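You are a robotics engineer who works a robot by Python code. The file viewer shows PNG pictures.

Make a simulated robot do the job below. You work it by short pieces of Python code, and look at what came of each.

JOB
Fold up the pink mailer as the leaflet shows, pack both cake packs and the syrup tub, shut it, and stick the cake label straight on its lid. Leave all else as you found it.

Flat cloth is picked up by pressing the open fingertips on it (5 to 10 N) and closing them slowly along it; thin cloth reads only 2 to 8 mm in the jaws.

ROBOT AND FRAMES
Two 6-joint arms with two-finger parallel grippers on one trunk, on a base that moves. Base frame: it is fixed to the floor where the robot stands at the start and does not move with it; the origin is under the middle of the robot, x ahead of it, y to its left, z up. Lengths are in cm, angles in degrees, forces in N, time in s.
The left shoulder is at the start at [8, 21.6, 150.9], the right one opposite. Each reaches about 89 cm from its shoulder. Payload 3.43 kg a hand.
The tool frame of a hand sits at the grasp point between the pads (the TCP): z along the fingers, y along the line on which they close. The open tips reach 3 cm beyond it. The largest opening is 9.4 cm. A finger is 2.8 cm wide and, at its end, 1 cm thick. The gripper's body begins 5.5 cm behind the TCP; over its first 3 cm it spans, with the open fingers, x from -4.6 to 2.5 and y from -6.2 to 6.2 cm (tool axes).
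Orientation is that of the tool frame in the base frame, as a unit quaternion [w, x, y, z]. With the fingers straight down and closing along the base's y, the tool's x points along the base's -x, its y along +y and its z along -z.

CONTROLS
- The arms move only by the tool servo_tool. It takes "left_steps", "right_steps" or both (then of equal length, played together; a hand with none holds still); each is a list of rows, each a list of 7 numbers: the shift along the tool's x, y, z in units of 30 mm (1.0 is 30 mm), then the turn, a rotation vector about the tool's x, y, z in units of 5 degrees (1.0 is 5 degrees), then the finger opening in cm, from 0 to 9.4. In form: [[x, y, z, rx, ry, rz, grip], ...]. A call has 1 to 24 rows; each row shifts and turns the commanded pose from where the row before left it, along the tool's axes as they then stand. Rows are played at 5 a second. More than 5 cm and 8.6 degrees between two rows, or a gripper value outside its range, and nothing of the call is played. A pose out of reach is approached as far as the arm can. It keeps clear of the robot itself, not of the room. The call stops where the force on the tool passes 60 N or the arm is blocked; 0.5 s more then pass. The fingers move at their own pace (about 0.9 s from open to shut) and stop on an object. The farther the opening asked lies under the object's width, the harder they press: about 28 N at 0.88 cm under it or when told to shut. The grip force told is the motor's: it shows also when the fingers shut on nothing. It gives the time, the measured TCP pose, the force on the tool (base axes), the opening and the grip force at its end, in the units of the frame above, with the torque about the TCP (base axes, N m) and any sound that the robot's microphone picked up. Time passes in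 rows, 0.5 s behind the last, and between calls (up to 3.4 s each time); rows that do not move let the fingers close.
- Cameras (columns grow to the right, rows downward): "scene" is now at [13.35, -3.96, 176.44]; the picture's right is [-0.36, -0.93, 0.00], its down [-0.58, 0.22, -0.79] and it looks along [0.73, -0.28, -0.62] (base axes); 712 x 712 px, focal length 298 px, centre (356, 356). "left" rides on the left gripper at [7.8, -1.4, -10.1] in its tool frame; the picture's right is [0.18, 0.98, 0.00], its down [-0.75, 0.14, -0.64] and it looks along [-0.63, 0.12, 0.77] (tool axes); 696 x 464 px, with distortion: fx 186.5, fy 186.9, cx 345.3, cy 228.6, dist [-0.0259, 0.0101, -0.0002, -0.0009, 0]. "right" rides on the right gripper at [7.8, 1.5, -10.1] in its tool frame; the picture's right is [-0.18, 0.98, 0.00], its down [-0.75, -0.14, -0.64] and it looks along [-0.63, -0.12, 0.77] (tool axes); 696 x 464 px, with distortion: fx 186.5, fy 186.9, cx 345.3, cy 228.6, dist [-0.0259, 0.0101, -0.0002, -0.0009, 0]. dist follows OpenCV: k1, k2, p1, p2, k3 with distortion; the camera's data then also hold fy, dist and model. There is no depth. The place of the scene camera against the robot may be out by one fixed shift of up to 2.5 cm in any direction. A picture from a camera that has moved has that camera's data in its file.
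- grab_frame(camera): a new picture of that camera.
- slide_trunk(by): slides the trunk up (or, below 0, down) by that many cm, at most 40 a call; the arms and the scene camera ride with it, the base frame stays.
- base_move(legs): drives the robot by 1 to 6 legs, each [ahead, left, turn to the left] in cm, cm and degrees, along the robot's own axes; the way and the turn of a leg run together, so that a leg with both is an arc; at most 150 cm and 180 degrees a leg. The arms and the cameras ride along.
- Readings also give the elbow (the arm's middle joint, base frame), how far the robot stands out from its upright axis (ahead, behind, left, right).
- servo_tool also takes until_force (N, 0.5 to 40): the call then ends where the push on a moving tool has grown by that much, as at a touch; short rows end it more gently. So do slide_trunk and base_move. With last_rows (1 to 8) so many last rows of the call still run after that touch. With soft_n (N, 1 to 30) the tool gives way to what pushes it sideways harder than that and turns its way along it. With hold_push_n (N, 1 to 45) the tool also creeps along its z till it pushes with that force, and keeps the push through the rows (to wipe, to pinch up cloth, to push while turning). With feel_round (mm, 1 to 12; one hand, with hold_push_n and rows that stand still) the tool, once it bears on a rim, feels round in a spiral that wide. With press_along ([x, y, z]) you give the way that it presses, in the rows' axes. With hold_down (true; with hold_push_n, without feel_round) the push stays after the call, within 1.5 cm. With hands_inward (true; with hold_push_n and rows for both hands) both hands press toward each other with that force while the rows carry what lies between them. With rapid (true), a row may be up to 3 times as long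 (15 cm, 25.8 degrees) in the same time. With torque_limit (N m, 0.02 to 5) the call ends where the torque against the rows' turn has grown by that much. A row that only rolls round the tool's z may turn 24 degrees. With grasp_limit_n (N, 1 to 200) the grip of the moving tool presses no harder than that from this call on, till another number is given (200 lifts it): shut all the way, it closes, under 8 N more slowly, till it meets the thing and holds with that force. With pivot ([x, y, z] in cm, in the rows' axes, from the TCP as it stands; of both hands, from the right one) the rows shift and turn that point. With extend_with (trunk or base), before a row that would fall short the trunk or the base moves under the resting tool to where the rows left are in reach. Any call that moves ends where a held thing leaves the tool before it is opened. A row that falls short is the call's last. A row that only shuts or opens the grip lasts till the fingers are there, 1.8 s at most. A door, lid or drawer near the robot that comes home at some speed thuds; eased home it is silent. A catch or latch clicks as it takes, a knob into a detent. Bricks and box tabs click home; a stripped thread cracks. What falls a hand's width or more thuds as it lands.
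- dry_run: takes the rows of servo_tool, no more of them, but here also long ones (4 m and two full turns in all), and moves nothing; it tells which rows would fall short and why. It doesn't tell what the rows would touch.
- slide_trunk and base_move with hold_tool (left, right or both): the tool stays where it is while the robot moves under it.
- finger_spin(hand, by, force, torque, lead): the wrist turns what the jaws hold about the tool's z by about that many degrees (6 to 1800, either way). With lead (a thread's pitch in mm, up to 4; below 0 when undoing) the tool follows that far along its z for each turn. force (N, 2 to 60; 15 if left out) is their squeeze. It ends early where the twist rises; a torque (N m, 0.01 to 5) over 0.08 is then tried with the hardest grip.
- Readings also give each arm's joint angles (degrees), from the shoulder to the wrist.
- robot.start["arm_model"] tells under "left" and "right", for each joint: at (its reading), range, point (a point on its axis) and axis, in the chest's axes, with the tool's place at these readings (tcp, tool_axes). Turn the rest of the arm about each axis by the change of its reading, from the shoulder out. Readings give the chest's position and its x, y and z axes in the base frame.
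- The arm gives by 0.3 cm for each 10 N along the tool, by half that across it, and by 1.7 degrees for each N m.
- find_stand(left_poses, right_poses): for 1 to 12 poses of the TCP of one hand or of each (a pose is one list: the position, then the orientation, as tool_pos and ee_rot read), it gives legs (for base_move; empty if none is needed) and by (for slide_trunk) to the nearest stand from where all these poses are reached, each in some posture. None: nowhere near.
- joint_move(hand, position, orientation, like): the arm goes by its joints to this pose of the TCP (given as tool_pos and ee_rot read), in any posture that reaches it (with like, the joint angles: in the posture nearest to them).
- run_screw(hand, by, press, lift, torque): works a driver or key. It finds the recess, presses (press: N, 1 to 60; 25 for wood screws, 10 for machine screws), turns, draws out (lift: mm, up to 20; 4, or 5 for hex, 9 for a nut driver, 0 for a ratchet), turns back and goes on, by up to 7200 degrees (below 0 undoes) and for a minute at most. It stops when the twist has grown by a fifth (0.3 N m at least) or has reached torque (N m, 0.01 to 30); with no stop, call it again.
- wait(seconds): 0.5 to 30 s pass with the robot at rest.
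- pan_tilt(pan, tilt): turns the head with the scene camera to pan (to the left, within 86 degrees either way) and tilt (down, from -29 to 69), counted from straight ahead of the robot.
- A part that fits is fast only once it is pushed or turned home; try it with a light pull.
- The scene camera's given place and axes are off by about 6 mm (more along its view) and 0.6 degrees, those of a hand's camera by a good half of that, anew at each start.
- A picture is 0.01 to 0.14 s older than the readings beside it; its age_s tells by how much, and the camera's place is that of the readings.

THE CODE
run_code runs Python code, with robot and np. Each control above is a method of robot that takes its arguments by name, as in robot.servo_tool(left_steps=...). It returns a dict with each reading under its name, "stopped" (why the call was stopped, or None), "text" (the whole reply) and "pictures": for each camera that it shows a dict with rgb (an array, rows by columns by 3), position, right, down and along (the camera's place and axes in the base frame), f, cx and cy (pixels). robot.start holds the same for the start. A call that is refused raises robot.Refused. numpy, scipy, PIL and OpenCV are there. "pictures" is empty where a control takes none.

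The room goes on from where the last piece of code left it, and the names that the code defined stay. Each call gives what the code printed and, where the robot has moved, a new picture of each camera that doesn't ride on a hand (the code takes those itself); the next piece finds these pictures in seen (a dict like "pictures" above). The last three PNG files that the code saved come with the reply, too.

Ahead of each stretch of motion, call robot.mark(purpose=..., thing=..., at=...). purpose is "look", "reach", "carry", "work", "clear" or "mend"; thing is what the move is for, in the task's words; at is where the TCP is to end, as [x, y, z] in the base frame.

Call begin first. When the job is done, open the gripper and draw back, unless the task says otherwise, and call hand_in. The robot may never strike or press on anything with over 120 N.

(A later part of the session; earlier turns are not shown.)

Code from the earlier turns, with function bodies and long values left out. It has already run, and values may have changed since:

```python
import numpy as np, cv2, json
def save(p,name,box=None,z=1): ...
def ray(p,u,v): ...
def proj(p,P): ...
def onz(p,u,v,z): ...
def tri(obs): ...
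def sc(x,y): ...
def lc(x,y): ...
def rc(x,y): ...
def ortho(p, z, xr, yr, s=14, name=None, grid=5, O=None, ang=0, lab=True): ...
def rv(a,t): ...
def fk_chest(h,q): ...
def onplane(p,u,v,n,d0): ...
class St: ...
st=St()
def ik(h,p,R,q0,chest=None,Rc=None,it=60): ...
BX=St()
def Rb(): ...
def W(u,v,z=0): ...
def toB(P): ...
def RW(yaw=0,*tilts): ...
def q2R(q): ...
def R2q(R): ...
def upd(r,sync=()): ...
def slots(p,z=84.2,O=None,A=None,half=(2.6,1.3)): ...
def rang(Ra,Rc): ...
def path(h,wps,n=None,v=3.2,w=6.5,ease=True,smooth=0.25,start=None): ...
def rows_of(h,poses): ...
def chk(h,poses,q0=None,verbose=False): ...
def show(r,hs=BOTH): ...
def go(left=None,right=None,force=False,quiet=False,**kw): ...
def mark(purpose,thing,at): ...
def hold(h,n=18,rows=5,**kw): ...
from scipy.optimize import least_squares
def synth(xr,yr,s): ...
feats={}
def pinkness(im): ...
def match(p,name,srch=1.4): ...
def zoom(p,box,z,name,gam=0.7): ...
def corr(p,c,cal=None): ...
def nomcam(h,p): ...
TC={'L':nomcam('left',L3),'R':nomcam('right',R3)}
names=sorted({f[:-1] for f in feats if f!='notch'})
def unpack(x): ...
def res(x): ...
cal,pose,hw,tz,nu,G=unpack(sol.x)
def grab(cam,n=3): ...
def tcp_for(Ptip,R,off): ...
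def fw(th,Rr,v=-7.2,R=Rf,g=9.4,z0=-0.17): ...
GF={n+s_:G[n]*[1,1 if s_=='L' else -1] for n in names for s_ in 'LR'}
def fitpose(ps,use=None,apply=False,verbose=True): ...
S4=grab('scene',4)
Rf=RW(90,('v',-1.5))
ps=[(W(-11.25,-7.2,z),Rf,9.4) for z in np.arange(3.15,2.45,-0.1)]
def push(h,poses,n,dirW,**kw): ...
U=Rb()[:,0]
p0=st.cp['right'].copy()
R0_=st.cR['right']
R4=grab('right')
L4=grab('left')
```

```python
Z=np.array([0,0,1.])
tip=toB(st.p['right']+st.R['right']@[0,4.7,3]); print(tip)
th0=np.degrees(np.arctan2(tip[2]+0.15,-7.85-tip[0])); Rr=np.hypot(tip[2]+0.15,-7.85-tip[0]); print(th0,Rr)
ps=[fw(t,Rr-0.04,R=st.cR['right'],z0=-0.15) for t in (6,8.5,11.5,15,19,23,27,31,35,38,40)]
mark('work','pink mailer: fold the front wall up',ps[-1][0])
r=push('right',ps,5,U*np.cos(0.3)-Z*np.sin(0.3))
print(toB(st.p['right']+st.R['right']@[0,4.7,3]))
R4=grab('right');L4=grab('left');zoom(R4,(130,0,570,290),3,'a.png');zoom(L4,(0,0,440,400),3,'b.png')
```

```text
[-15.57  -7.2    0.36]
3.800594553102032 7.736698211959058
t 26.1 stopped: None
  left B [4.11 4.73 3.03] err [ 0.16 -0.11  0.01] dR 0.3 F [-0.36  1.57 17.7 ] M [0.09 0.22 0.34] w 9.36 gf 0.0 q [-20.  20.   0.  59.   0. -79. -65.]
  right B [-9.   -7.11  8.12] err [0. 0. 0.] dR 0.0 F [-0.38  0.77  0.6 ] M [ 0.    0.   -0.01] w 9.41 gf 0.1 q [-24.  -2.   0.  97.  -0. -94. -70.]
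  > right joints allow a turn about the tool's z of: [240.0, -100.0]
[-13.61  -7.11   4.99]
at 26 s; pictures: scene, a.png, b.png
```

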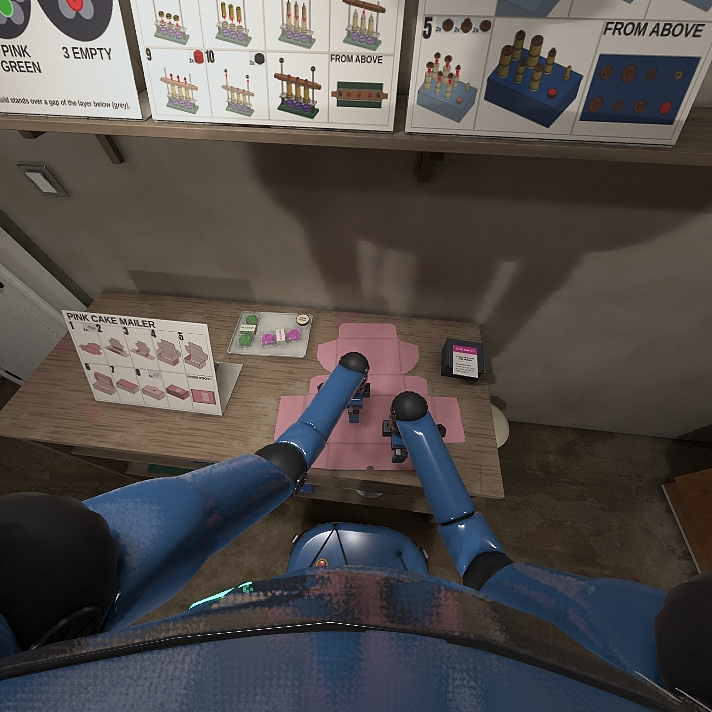

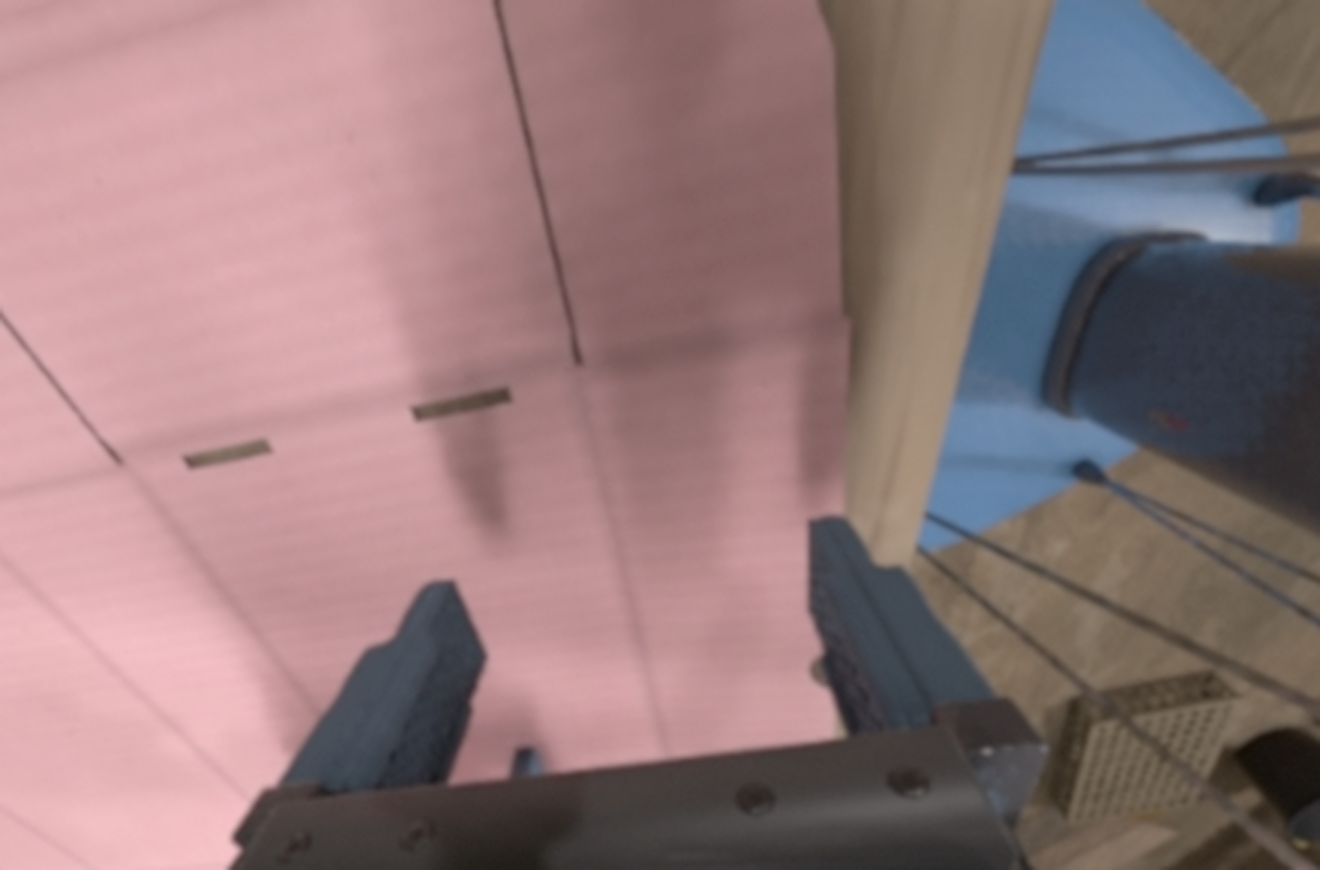

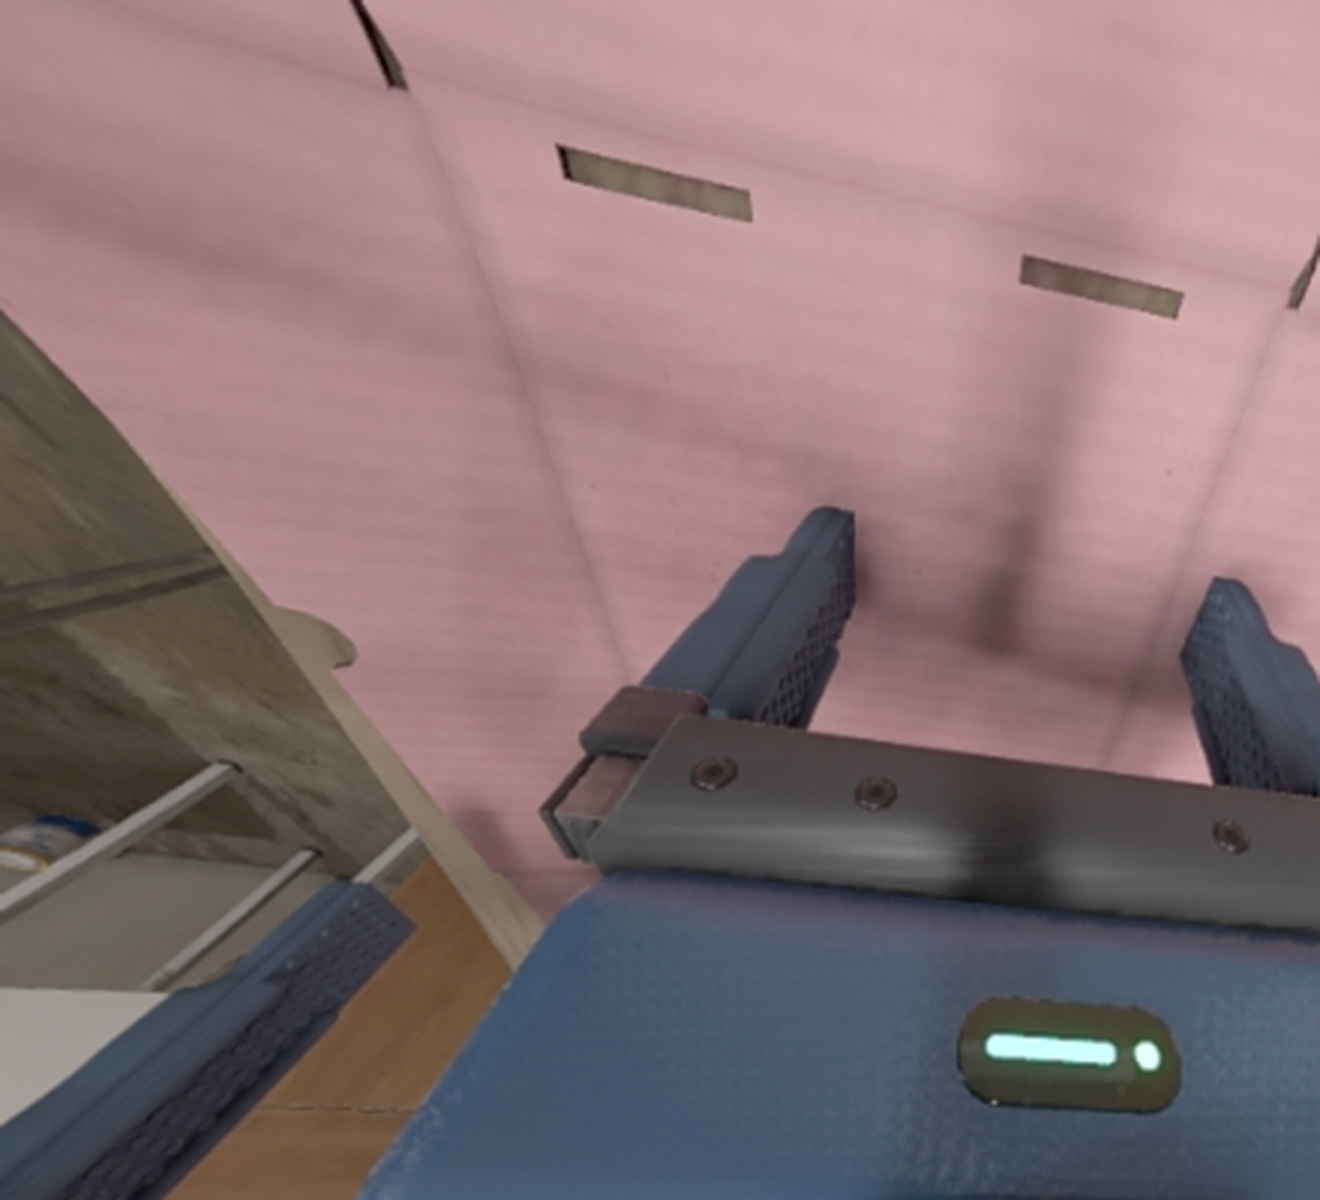

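```python
upd(st.r,('right',))
def tipat(u,v,z,R,g=9.4,side=1): return (tcp_for(W(u,v,z),R,(0,side*g/2,3)),R,g)
mark('mend','pink mailer: front wall edge',W(-11.2,-7.4,3.1))
ps=path('right',[tipat(-15.6,-7.4,3,Rf),tipat(-16.1,-7.4,1.2,Rf),tipat(-15.9,-7.4,-0.02,Rf)],n=6)
def fwc(th,d,Rr=7.68):
    t=np.radians(th); return tipat(-7.85-Rr*np.cos(t),-7.4,-0.15+Rr*np.sin(t)-d,Rf)
ps+=[tipat(-15.6,-7.4,-0.02,Rf)]+[fwc(t,d) for t,d in ((6,.65),(9,.65),(14,.65),(21,.65),(29,.65),(37,.7),(45,.75),(53,.85),(62,1.2))]
r=go(right=ps)
L4=grab('left');zoom(L4,(0,0,440,400),3,'b.png')
```

```text
t 29.8 stopped: None
  left B [4.06 4.62 3.13] err [ 0.11 -0.22  0.11] dR 0.4 F [ 3.37 -1.46 18.3 ] M [0.04 0.33 0.27] w 9.29 gf 0.1 q [-20.  21.   0.  58.   0. -79. -66.]
  right B [-7.19 -7.66  8.69] err [-0.36 -0.26  0.14] dR 1.1 F [-8.76 -0.8   5.6 ] M [0.1  0.49 0.18] w 9.41 gf 0.2 q [-23.   1.   0.  95.  -0. -96. -72.]
  > right joints allow a turn about the tool's z of: [240.0, -100.0]
at 30 s; pictures: scene, b.png
```

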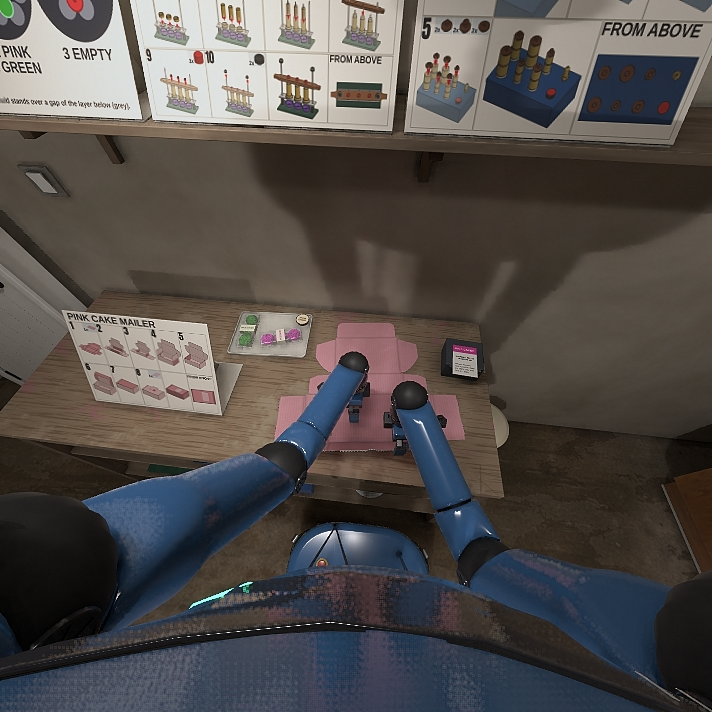

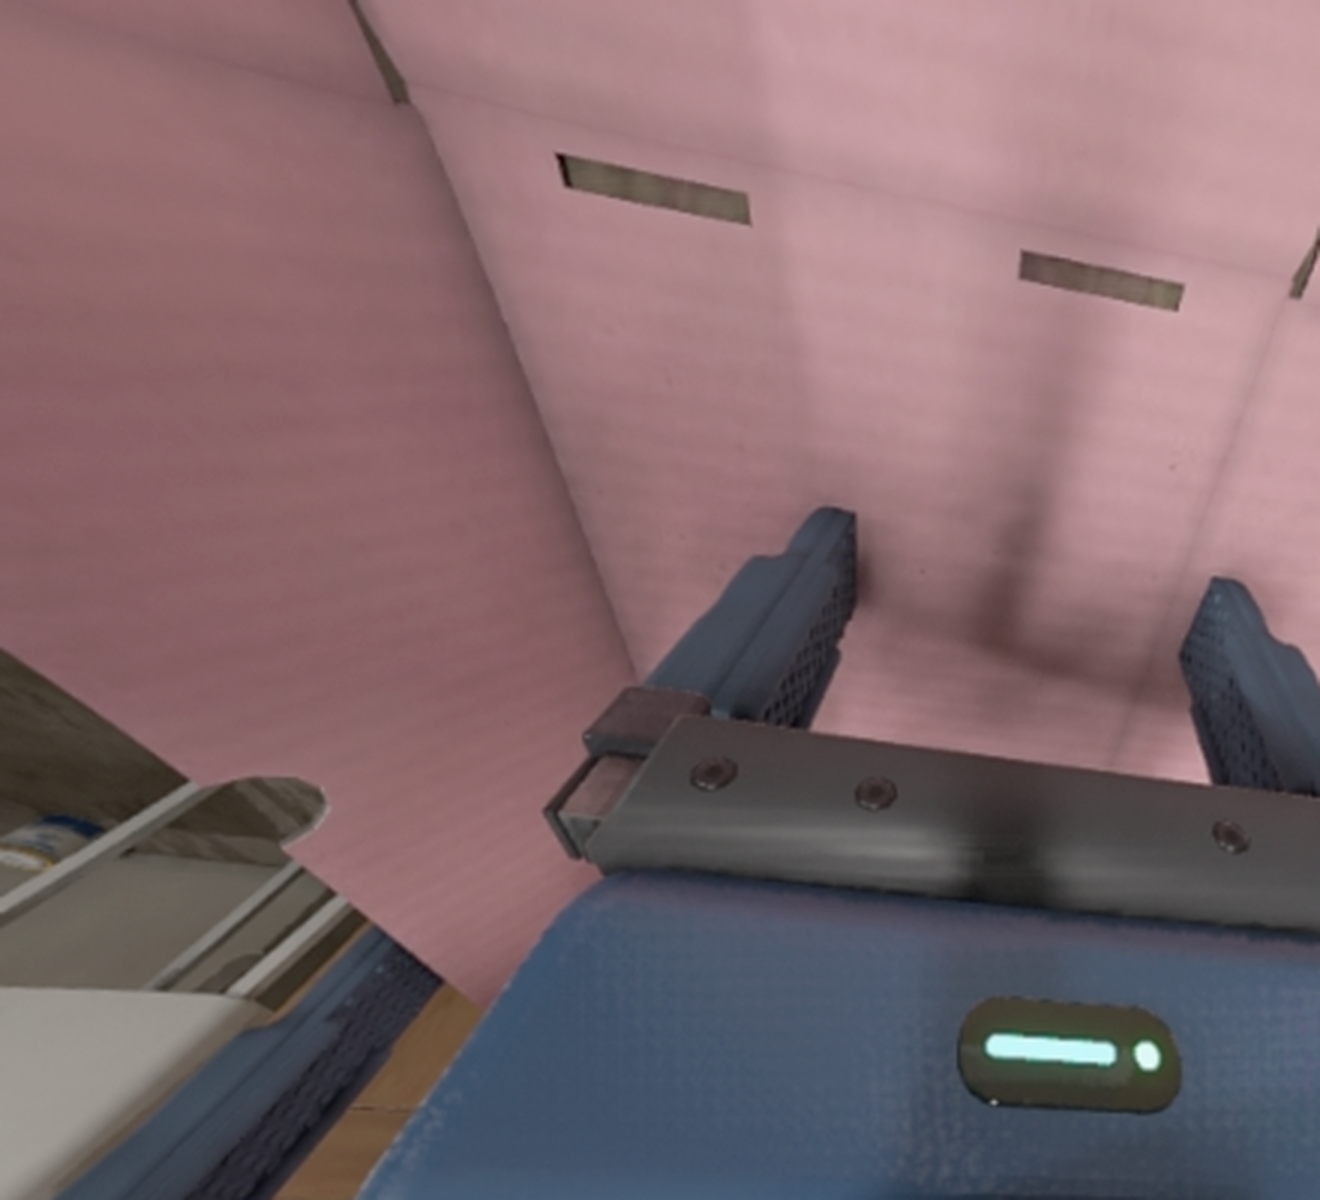

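```python
S4=grab('scene',4);R4=grab('right')
fitpose([L4]);fitpose([S4],use=[f for f in feats if f not in('notch','eFL','eFR')]);fitpose([R4])
def hinge_angle(p,uv,Ph,ax,rad,ref,sgn=1):
    """angles at which the pixel's ray meets the cylinder of radius rad round the hinge (box coords)"""
    o,d=ray(p,*uv); o=toB(o)-np.array(Ph); d=d@Rb(); ax=np.array(ax,float); o2=o-ax*(o@ax); d2=d-ax*(d@ax)
    a,b,c=d2@d2,2*o2@d2,o2@o2-rad*rad; D=b*b-4*a*c
    if D<0: return None
    out=[]
    for t in ((-b-D**.5)/2/a,(-b+D**.5)/2/a):
        P=o2+t*d2; out.append((round(float(np.degrees(np.arctan2(P[2],P@np.array(ref)))),1),(o+t*d+Ph).round(1)))
    return out
print(hinge_angle(L4,(283/3,846/3),(-7.85,0,0),(0,1,0),7.75,(-1,0,0)),hinge_angle(L4,(2/3,650/3),(-7.85,0,0),(0,1,0),7.75,(-1,0,0)))
print(toB(st.p['right']+st.R['right']@[0,4.7,3]))
save(R4,'a.png',None,2);save(S4,'c.png',(220,300,520,520),4)
```

```text
sFL [ 0.03 -0.12]; sBL [-0.01  0.06]; kBL [-0.04  0.18]; ntL [-0.06  0.31]; tkR [0.06 0.97]; 
shift [ 0.24 -0.02  1.3 ] n 5
wFL [0.65 0.04]; wBL [-0.43  0.03]; eBL [-0.24  0.18]; cBL [-0.34  0.15]; lwL [-0.15  0.54]; tkL [0.36 0.58]; wFR [ 0.9  -0.19]; wBR [0.97 0.07]; eBR [0.66 0.27]; lwR [0.65 0.66]; ntR [0.54 0.29]; tkR [0.41 0.77]; 
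shift [ 0.29 -0.04  1.19] n 12
tkL [-0.19  0.18]; sFR [ 0.78 -0.18]; sBR [0.69 0.04]; eBR [0.71 0.42]; cBR [0.86 0.35]; ntR [0.54 0.34]; 
shift [ 0.34 -0.04  1.44] n 6
[(81.1, array([-9. ,  1.2,  7.7])), (47.0, array([-13.1,  -2.6,   5.7]))] [(78.6, array([-9.4,  5.6,  7.6])), (50.3, array([-12.8,   3.7,   6. ]))]
[-11.87  -7.66   5.66]
at 30 s; pictures: a.png, c.png
```

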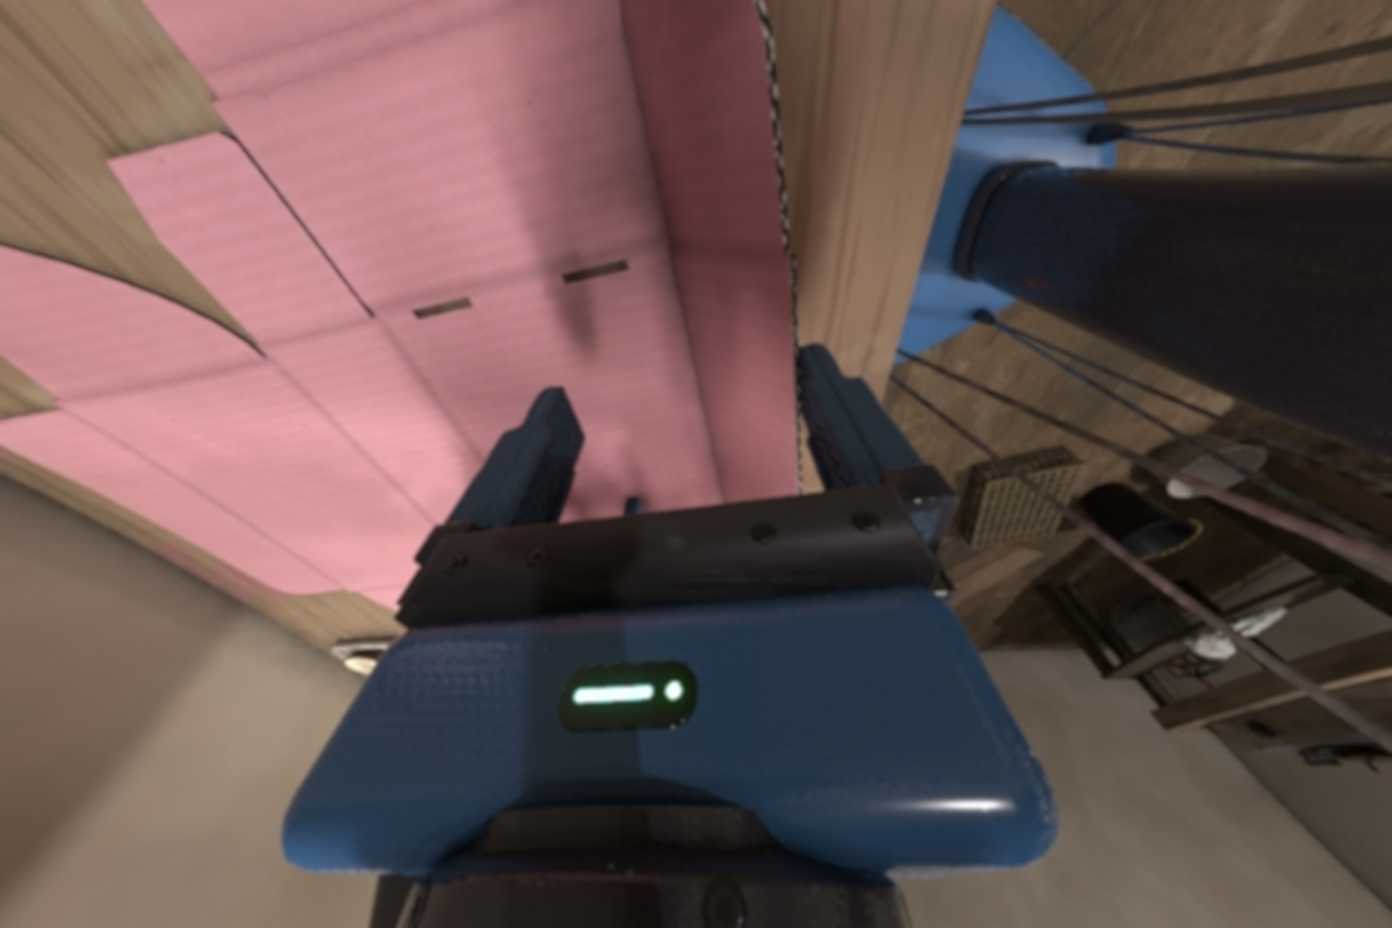

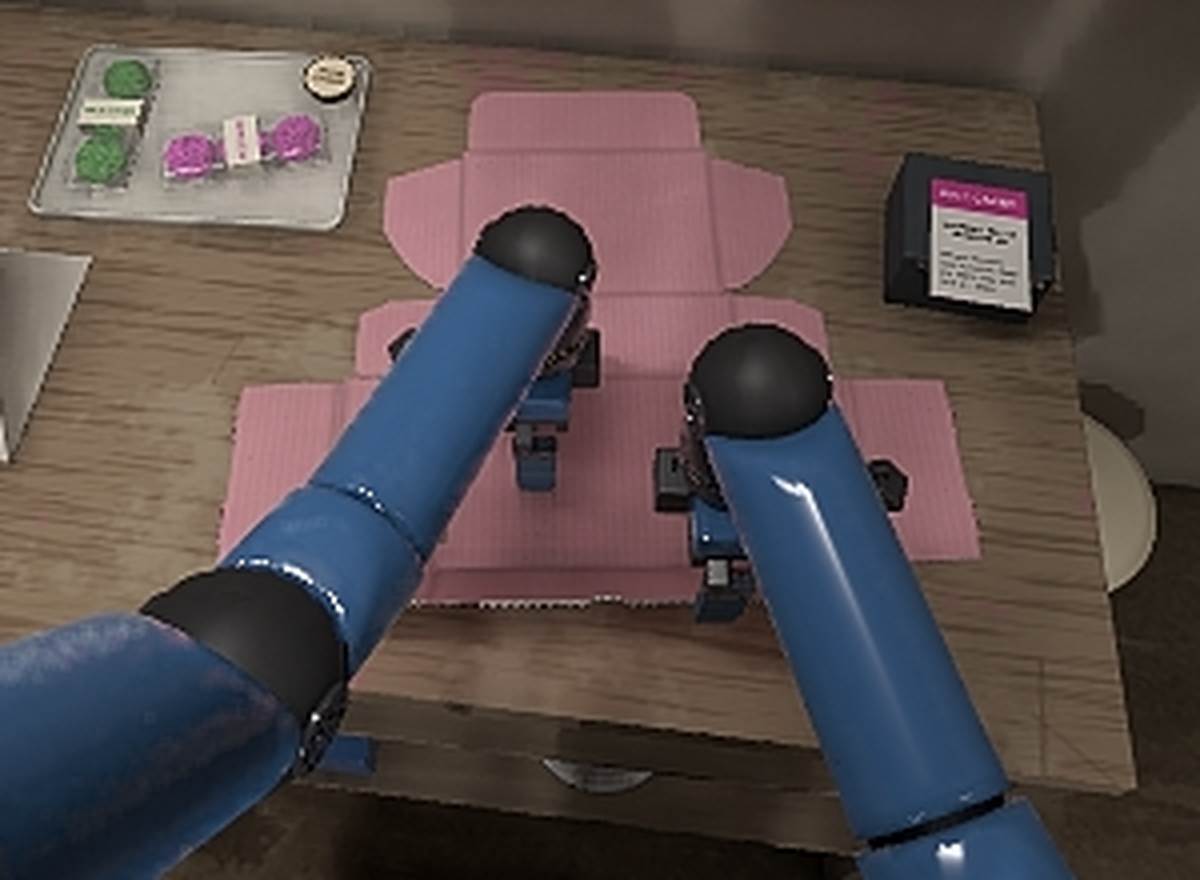

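```python
cmdR=(st.cp['right'].copy(),st.cR['right'].copy())
BX.O=W(0.29,-0.04); BX.A+=1.3
r=hold('left',30,3,quiet=True)
Rf=RW(90,('v',-1.5))
def fwr(th,r_,v=-7.8):
    t=np.radians(th); return tipat(-7.85-r_*np.cos(t)-0.1*np.sin(t),v,-0.1+r_*np.sin(t)-0.1*np.cos(t),Rf)
print(toB(st.cp['right']+st.cR['right']@[0,4.7,3]))
ps=[fwr(t,r_) for t,r_ in ((57,7.15),(63,7.1),(70,7.0),(78,6.85),(86,6.7),(94,6.6),(102,6.6),(109,6.6),(115,6.6),(119,6.6),(120,6.6))]
mark('work','pink mailer: fold the front wall up',ps[-1][0])
r=go(right=ps+[ps[-1]]*2)
L4=grab('left');R4=grab('right');save(L4,'b.png',None,2);save(R4,'a.png',None,2)
```

```text
[-11.91  -7.09   5.43]
t 33.3 stopped: None
  left B [3.88 4.57 3.12] err [ 0.   -0.01  0.  ] dR 0.1 F [-0.09  1.1  30.7 ] M [0.09 0.37 0.27] w 9.29 gf 0.1 q [-20.  21.   0.  58.   0. -79. -66.]
  right B [-0.23 -8.1   8.88] err [-0.21 -0.3   0.09] dR 0.4 F [-3.76  0.6   0.2 ] M [0.04 0.16 0.03] w 9.41 gf 0.0 q [-19.  12.   0.  81.  -0. -92. -76.]
  > right joints allow a turn about the tool's z of: [160.0, -90.0]
at 33 s; pictures: scene, b.png, a.png
```

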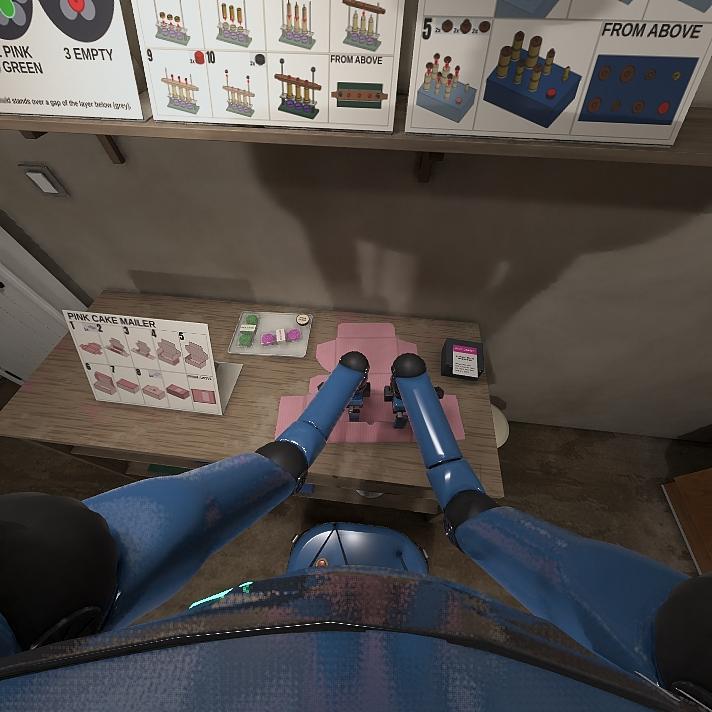

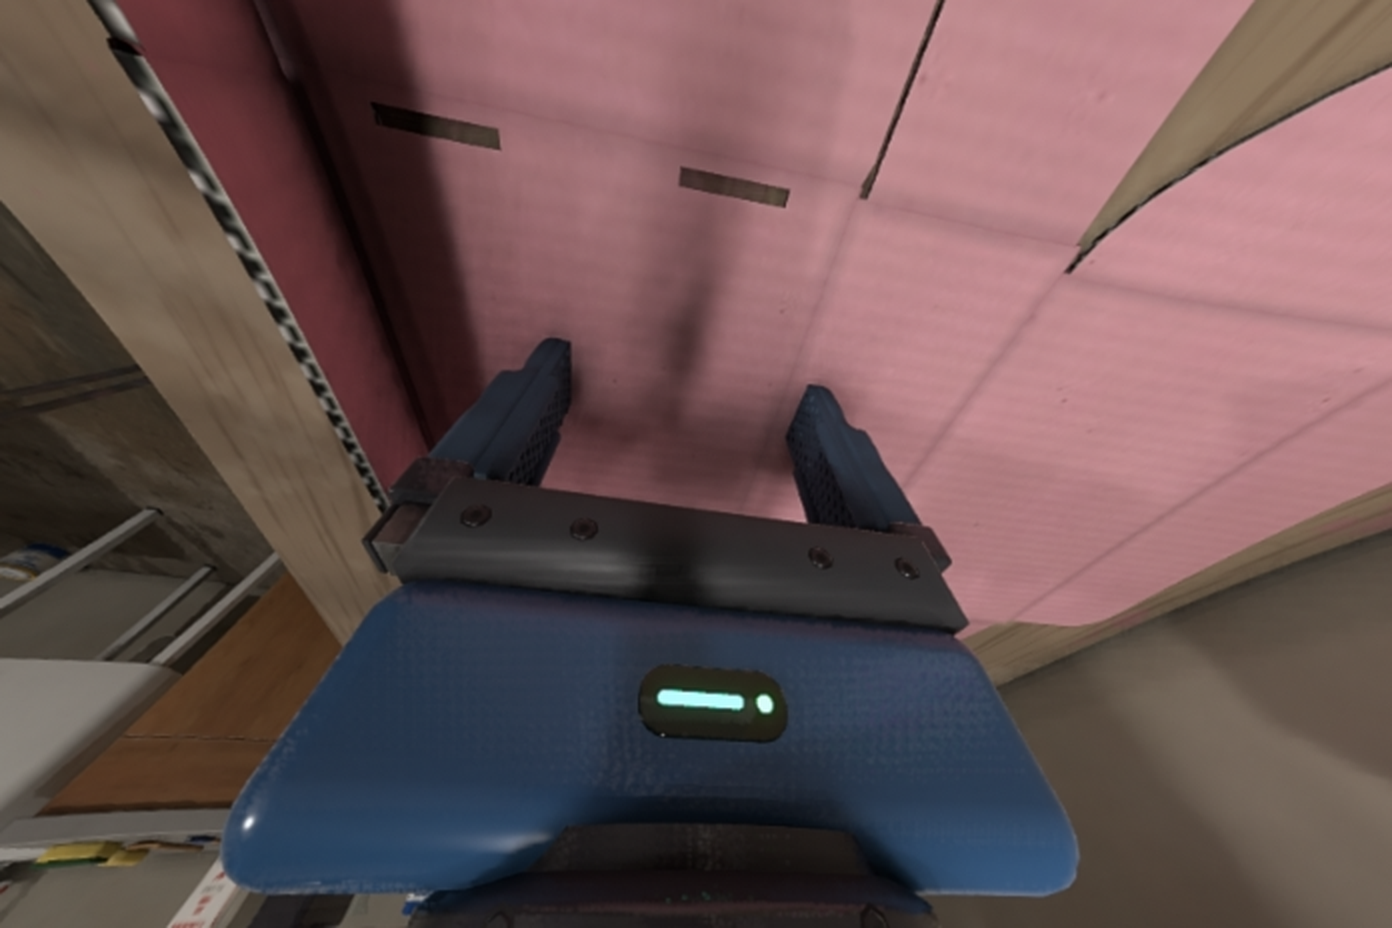

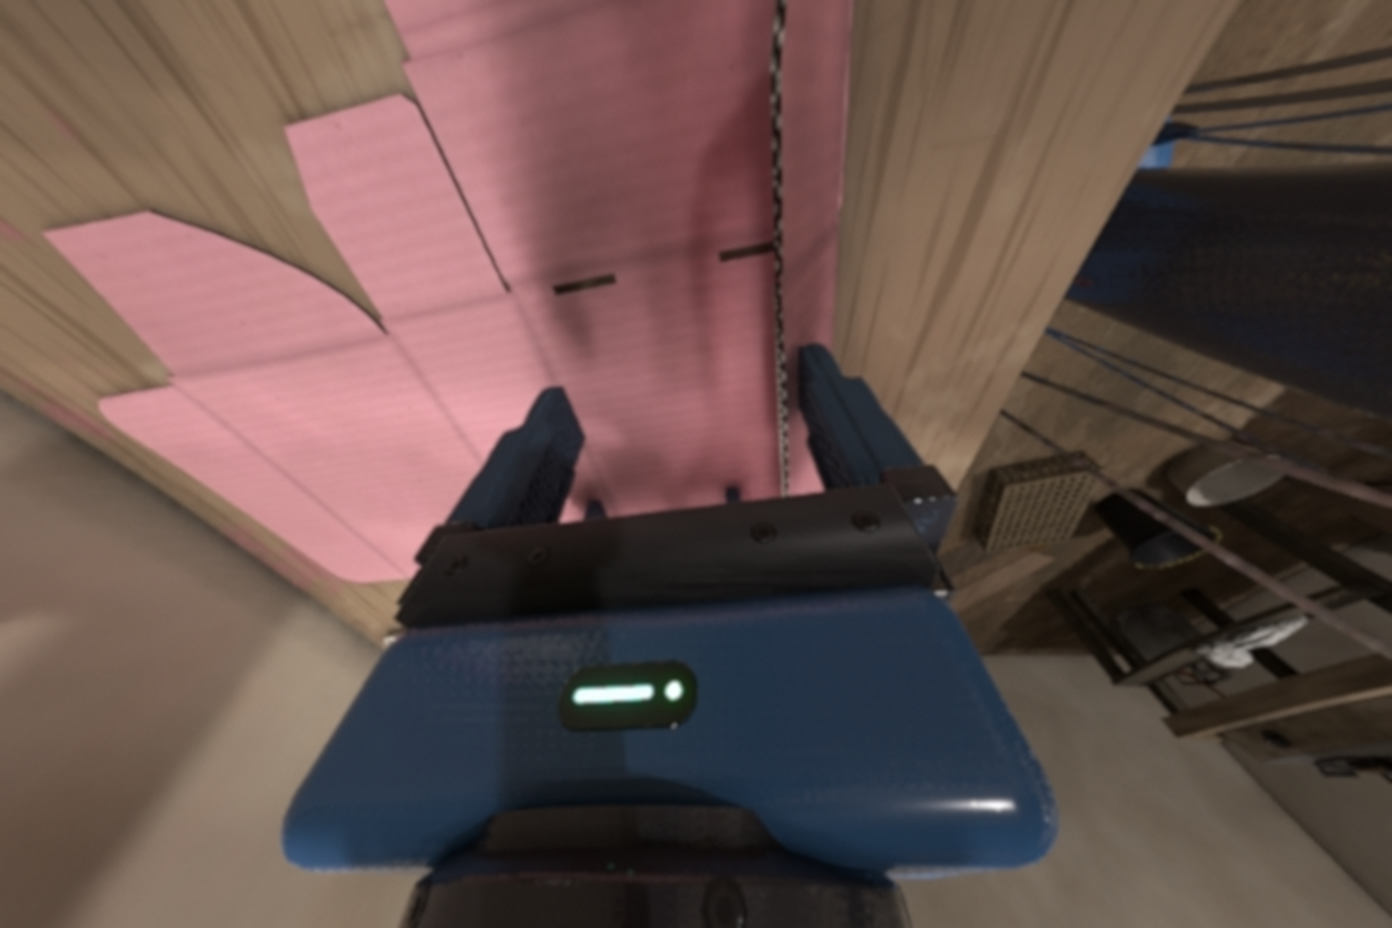

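```python
print(hinge_angle(L4,(135/2,55/2),(-7.85,0,0),(0,1,0),7.75,(-1,0,0)),hinge_angle(R4,(779/2,255/2),(-7.85,0,0),(0,1,0),7.75,(-1,0,0)))
ps=[fwr(t,6.6) for t in (116,108,98,88,80,76)]
mark('clear','pink mailer: front wall',ps[-1][0])
r=go(right=ps)
L4=grab('left');R4=grab('right');save(L4,'b.png',None,2);save(R4,'a.png',None,2)
```

```text
[(119.6, array([-4. , 11.9,  6.7])), (-28.1, array([-14.7,  11.4,  -3.7]))] [(118.2, array([ -4.2, -12.7,   6.8])), (-100.8, array([-6.4, -9.4, -7.6]))]
t 35.4 stopped: None
  left B [3.89 4.57 3.12] err [ 0.01 -0.01  0.  ] dR 0.1 F [-2.42  1.41 30.5 ] M [0.11 0.36 0.25] w 9.3 gf 0.1 q [-20.  21.   0.  58.   0. -79. -66.]
  right B [-4.89 -7.8   9.32] err [ 0.03 -0.   -0.08] dR 0.3 F [ 0.36 -0.77  0.2 ] M [0.   0.   0.03] w 9.41 gf 0.1 q [-21.   5.   0.  92.  -1. -95. -74.]
  > right joints allow a turn about the tool's z of: [240.0, -90.0]
at 35 s; pictures: scene, b.png, a.png
```

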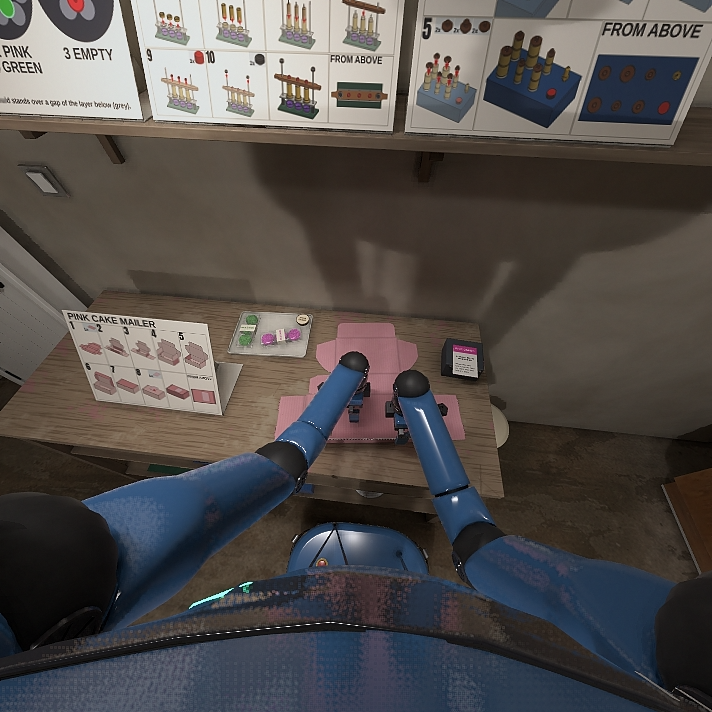

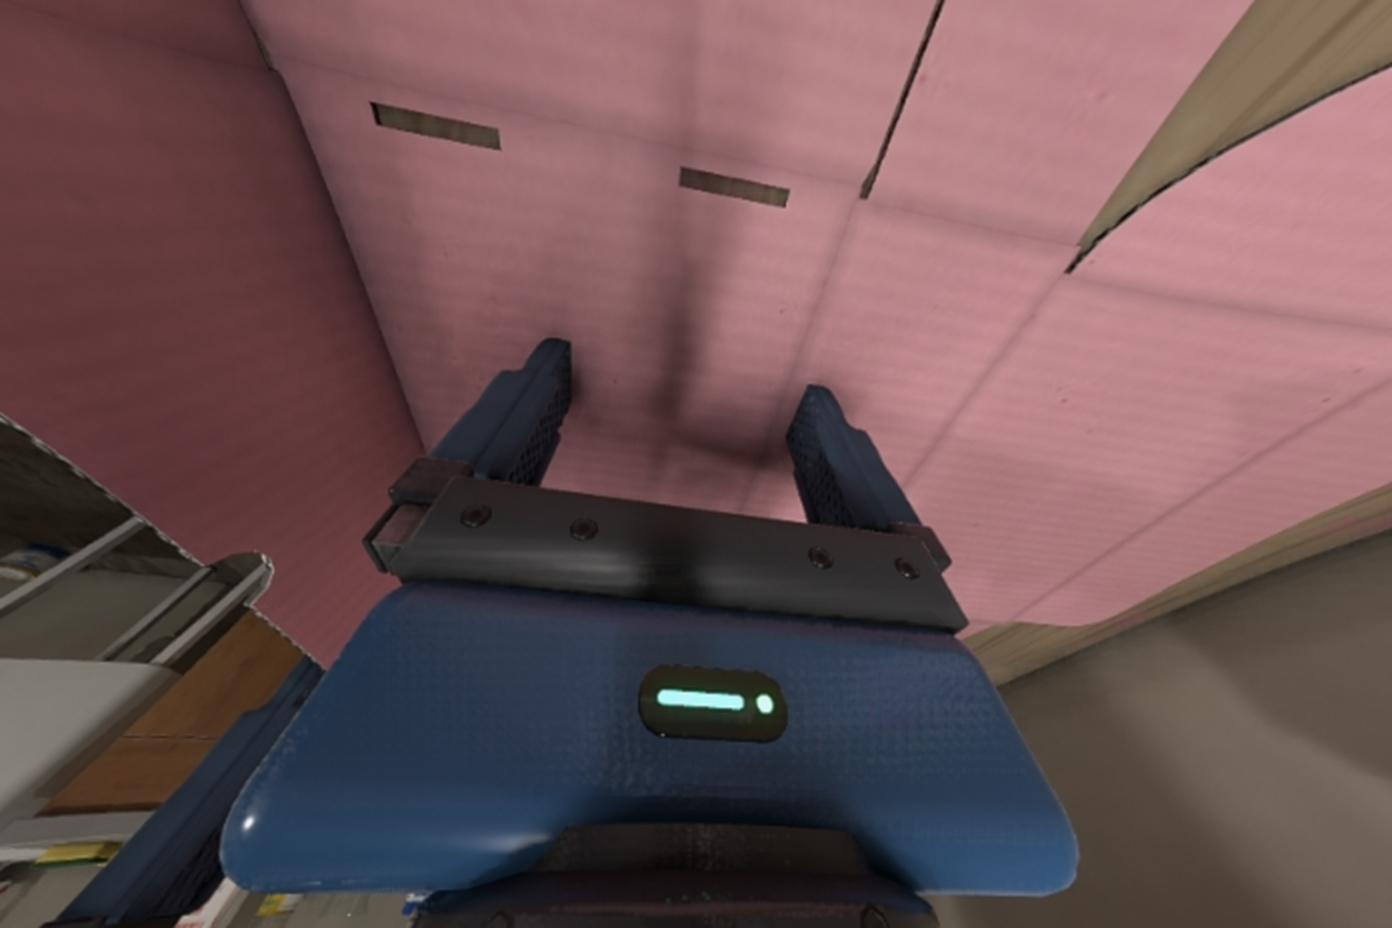

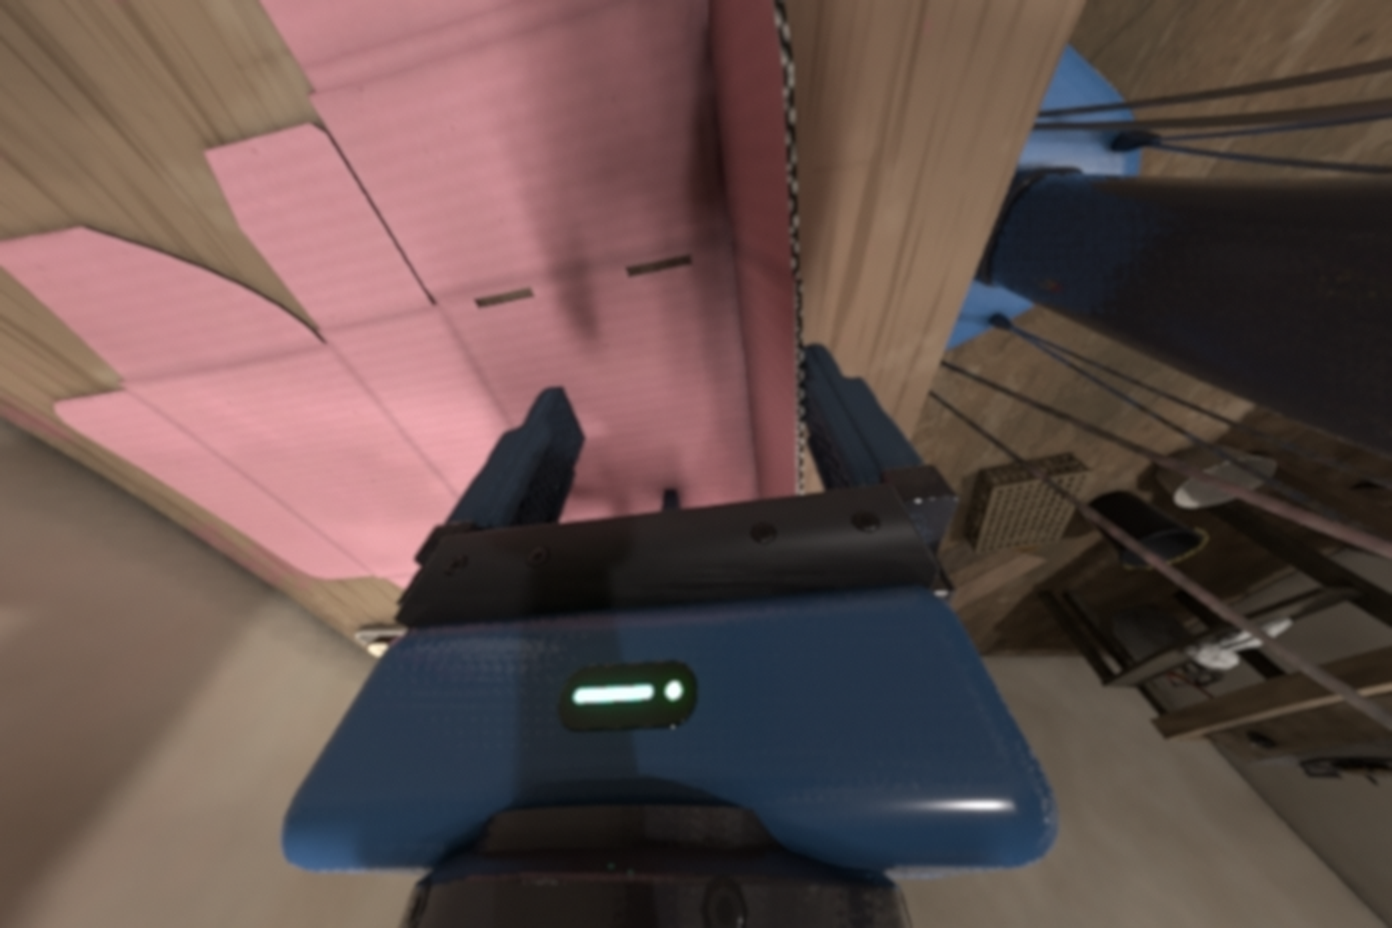

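```python
q=corr(TC['L'],'L')
for uv in [(183/6+230,210/6+150),(120/6+230,214/6+150),(260/6+230,117/6+150),(230,350/6+150),(210,229),(194,245),(181,270),(200,292),(112,425),(130,444),(484,313),(538,430)]:
    print(uv,[onplane(q,uv[0]-.5,uv[1]-.5,np.array([1.,0,0]),x) for x in (1.3,2.5)])
print(hinge_angle(R4,(796/2,255/2),(-7.85,0,0),(0,1,0),7.75,(-1,0,0)))
# hand seen by the scene camera
S4=grab('scene',6); zoom(S4,(320,340,460,460),9,'a.png')
```

```text
(260.5, 185.0) [array([ 1.3 , -5.57,  0.49]), array([ 2.5 , -4.72, -1.58])]
(250.0, 185.66666666666666) [array([ 1.3, -6.1,  0.2]), array([ 2.5 , -5.16, -1.8 ])]
(273.3333333333333, 169.5) [array([ 1.3 , -5.52,  3.  ]), array([ 2.5 , -4.69,  0.46])]
(230, 208.33333333333334) [array([ 1.3 , -6.12, -2.34]), array([ 2.5 , -5.17, -3.86])]
(210, 229) [array([ 1.3 , -6.2 , -4.03]), array([ 2.5 , -5.24, -5.23])]
(194, 245) [array([ 1.3 , -6.27, -5.05]), array([ 2.5 , -5.29, -6.06])]
(181, 270) [array([ 1.3 , -5.99, -6.26]), array([ 2.5 , -5.07, -7.04])]
(200, 292) [array([ 1.3 , -4.92, -7.01]), array([ 2.5 , -4.2 , -7.64])]
(112, 425) [array([ 1.3 , -4.85, -9.99]), array([  2.5 ,  -4.14, -10.06])]
(130, 444) [array([  1.3 ,  -4.31, -10.24]), array([  2.5 ,  -3.71, -10.26])]
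(484, 313) [array([ 1.3 ,  5.75, -6.73]), array([ 2.5 ,  4.44, -7.42])]
(538, 430) [array([ 1.3 ,  5.31, -9.95]), array([  2.5 ,   4.08, -10.02])]
[(80.6, array([ -9.1, -12.7,   7.6])), (-59.4, array([-11.8,  -9.3,  -6.7]))]
at 35 s; pictures: a.png
```

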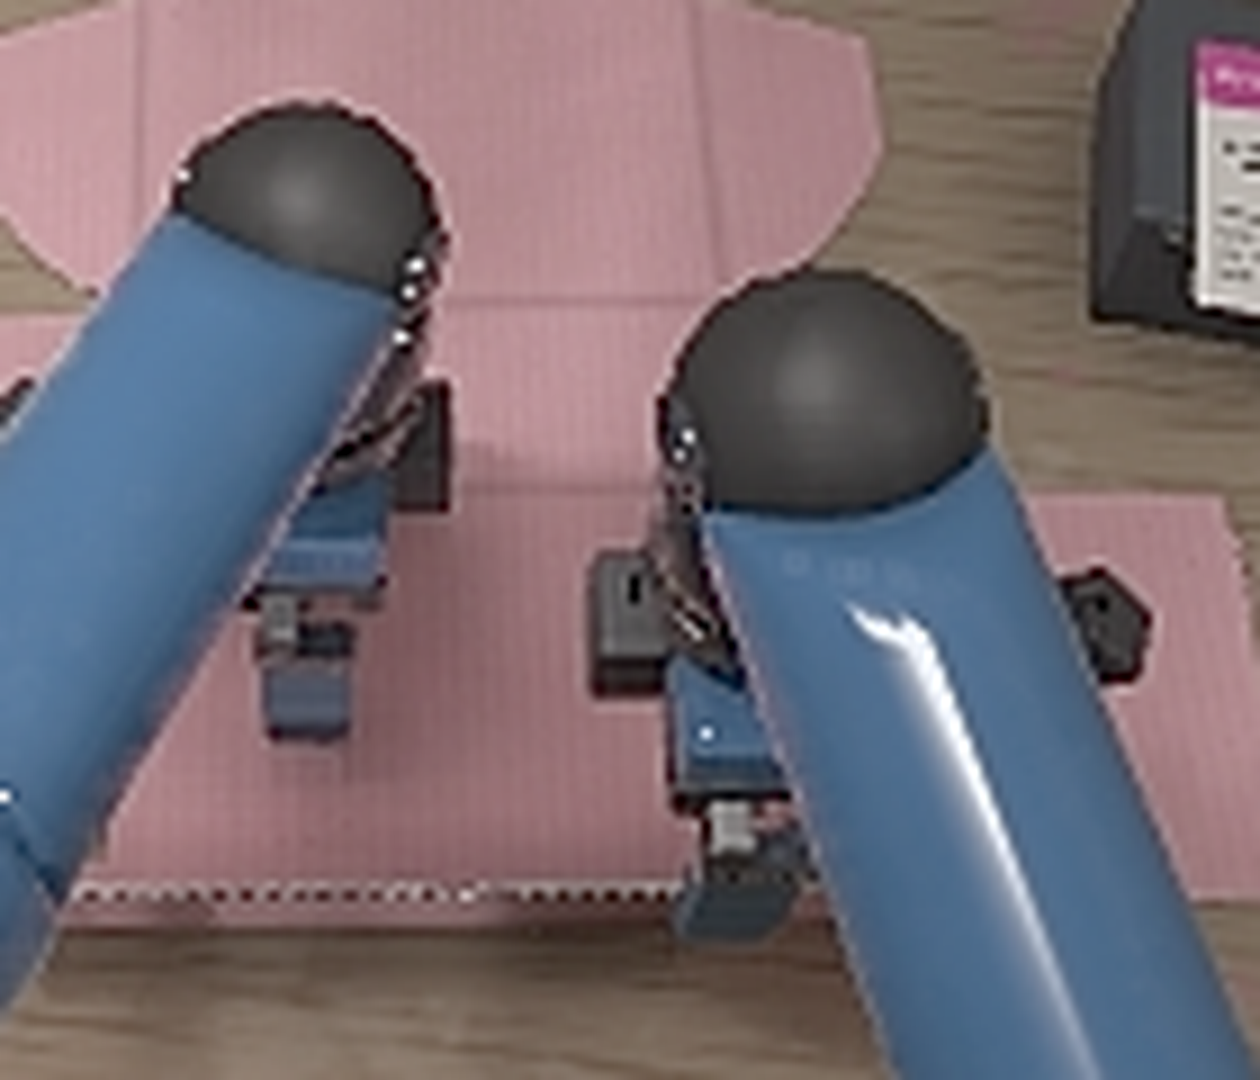

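```python
ps=[fwr(t,6.6) for t in (82,92,103,113,121,127,130.5,131.5,131.5)]
mark('work','pink mailer: crease the front wall past upright',ps[-1][0])
r=go(right=ps)
L4=grab('left');R4=grab('right');save(R4,'a.png',None,2)
ps=[fwr(t,6.6) for t in (127,118,106,95,87,83)]
mark('clear','pink mailer: front wall',ps[-1][0])
r=go(right=ps)
L5=grab('left');R5=grab('right');save(R5,'b.png',None,2)
```

```text
t 37.3 stopped: None
  left B [3.89 4.57 3.12] err [ 0.01 -0.01  0.  ] dR 0.1 F [-0.91  1.33 30.1 ] M [0.04 0.39 0.28] w 9.3 gf 0.0 q [-20.  21.   0.  58.   0. -79. -66.]
  right B [ 1.   -7.84  7.98] err [-0.07 -0.04 -0.05] dR 0.6 F [-3.9  -0.11  2.6 ] M [-0.01  0.25  0.06] w 9.41 gf 0.1 q [-19.  14.   0.  77.  -0. -90. -76.]
  > right joints allow a turn about the tool's z of: [150.0, -90.0]
t 38.8 stopped: None
  left B [3.89 4.57 3.12] err [ 0.01 -0.01  0.  ] dR 0.1 F [-1.08  1.02 31.4 ] M [0.07 0.33 0.28] w 9.3 gf 0.1 q [-20.  21.   0.  58.   0. -79. -66.]
  right B [-4.17 -7.86  9.45] err [-0.03 -0.06 -0.11] dR 0.3 F [-0.05 -0.61 -0.5 ] M [0.03 0.02 0.02] w 9.41 gf 0.0 q [-21.   6.   0.  90.  -1. -95. -75.]
  > right joints allow a turn about the tool's z of: [240.0, -90.0]
at 39 s; pictures: scene, a.png, b.png
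```

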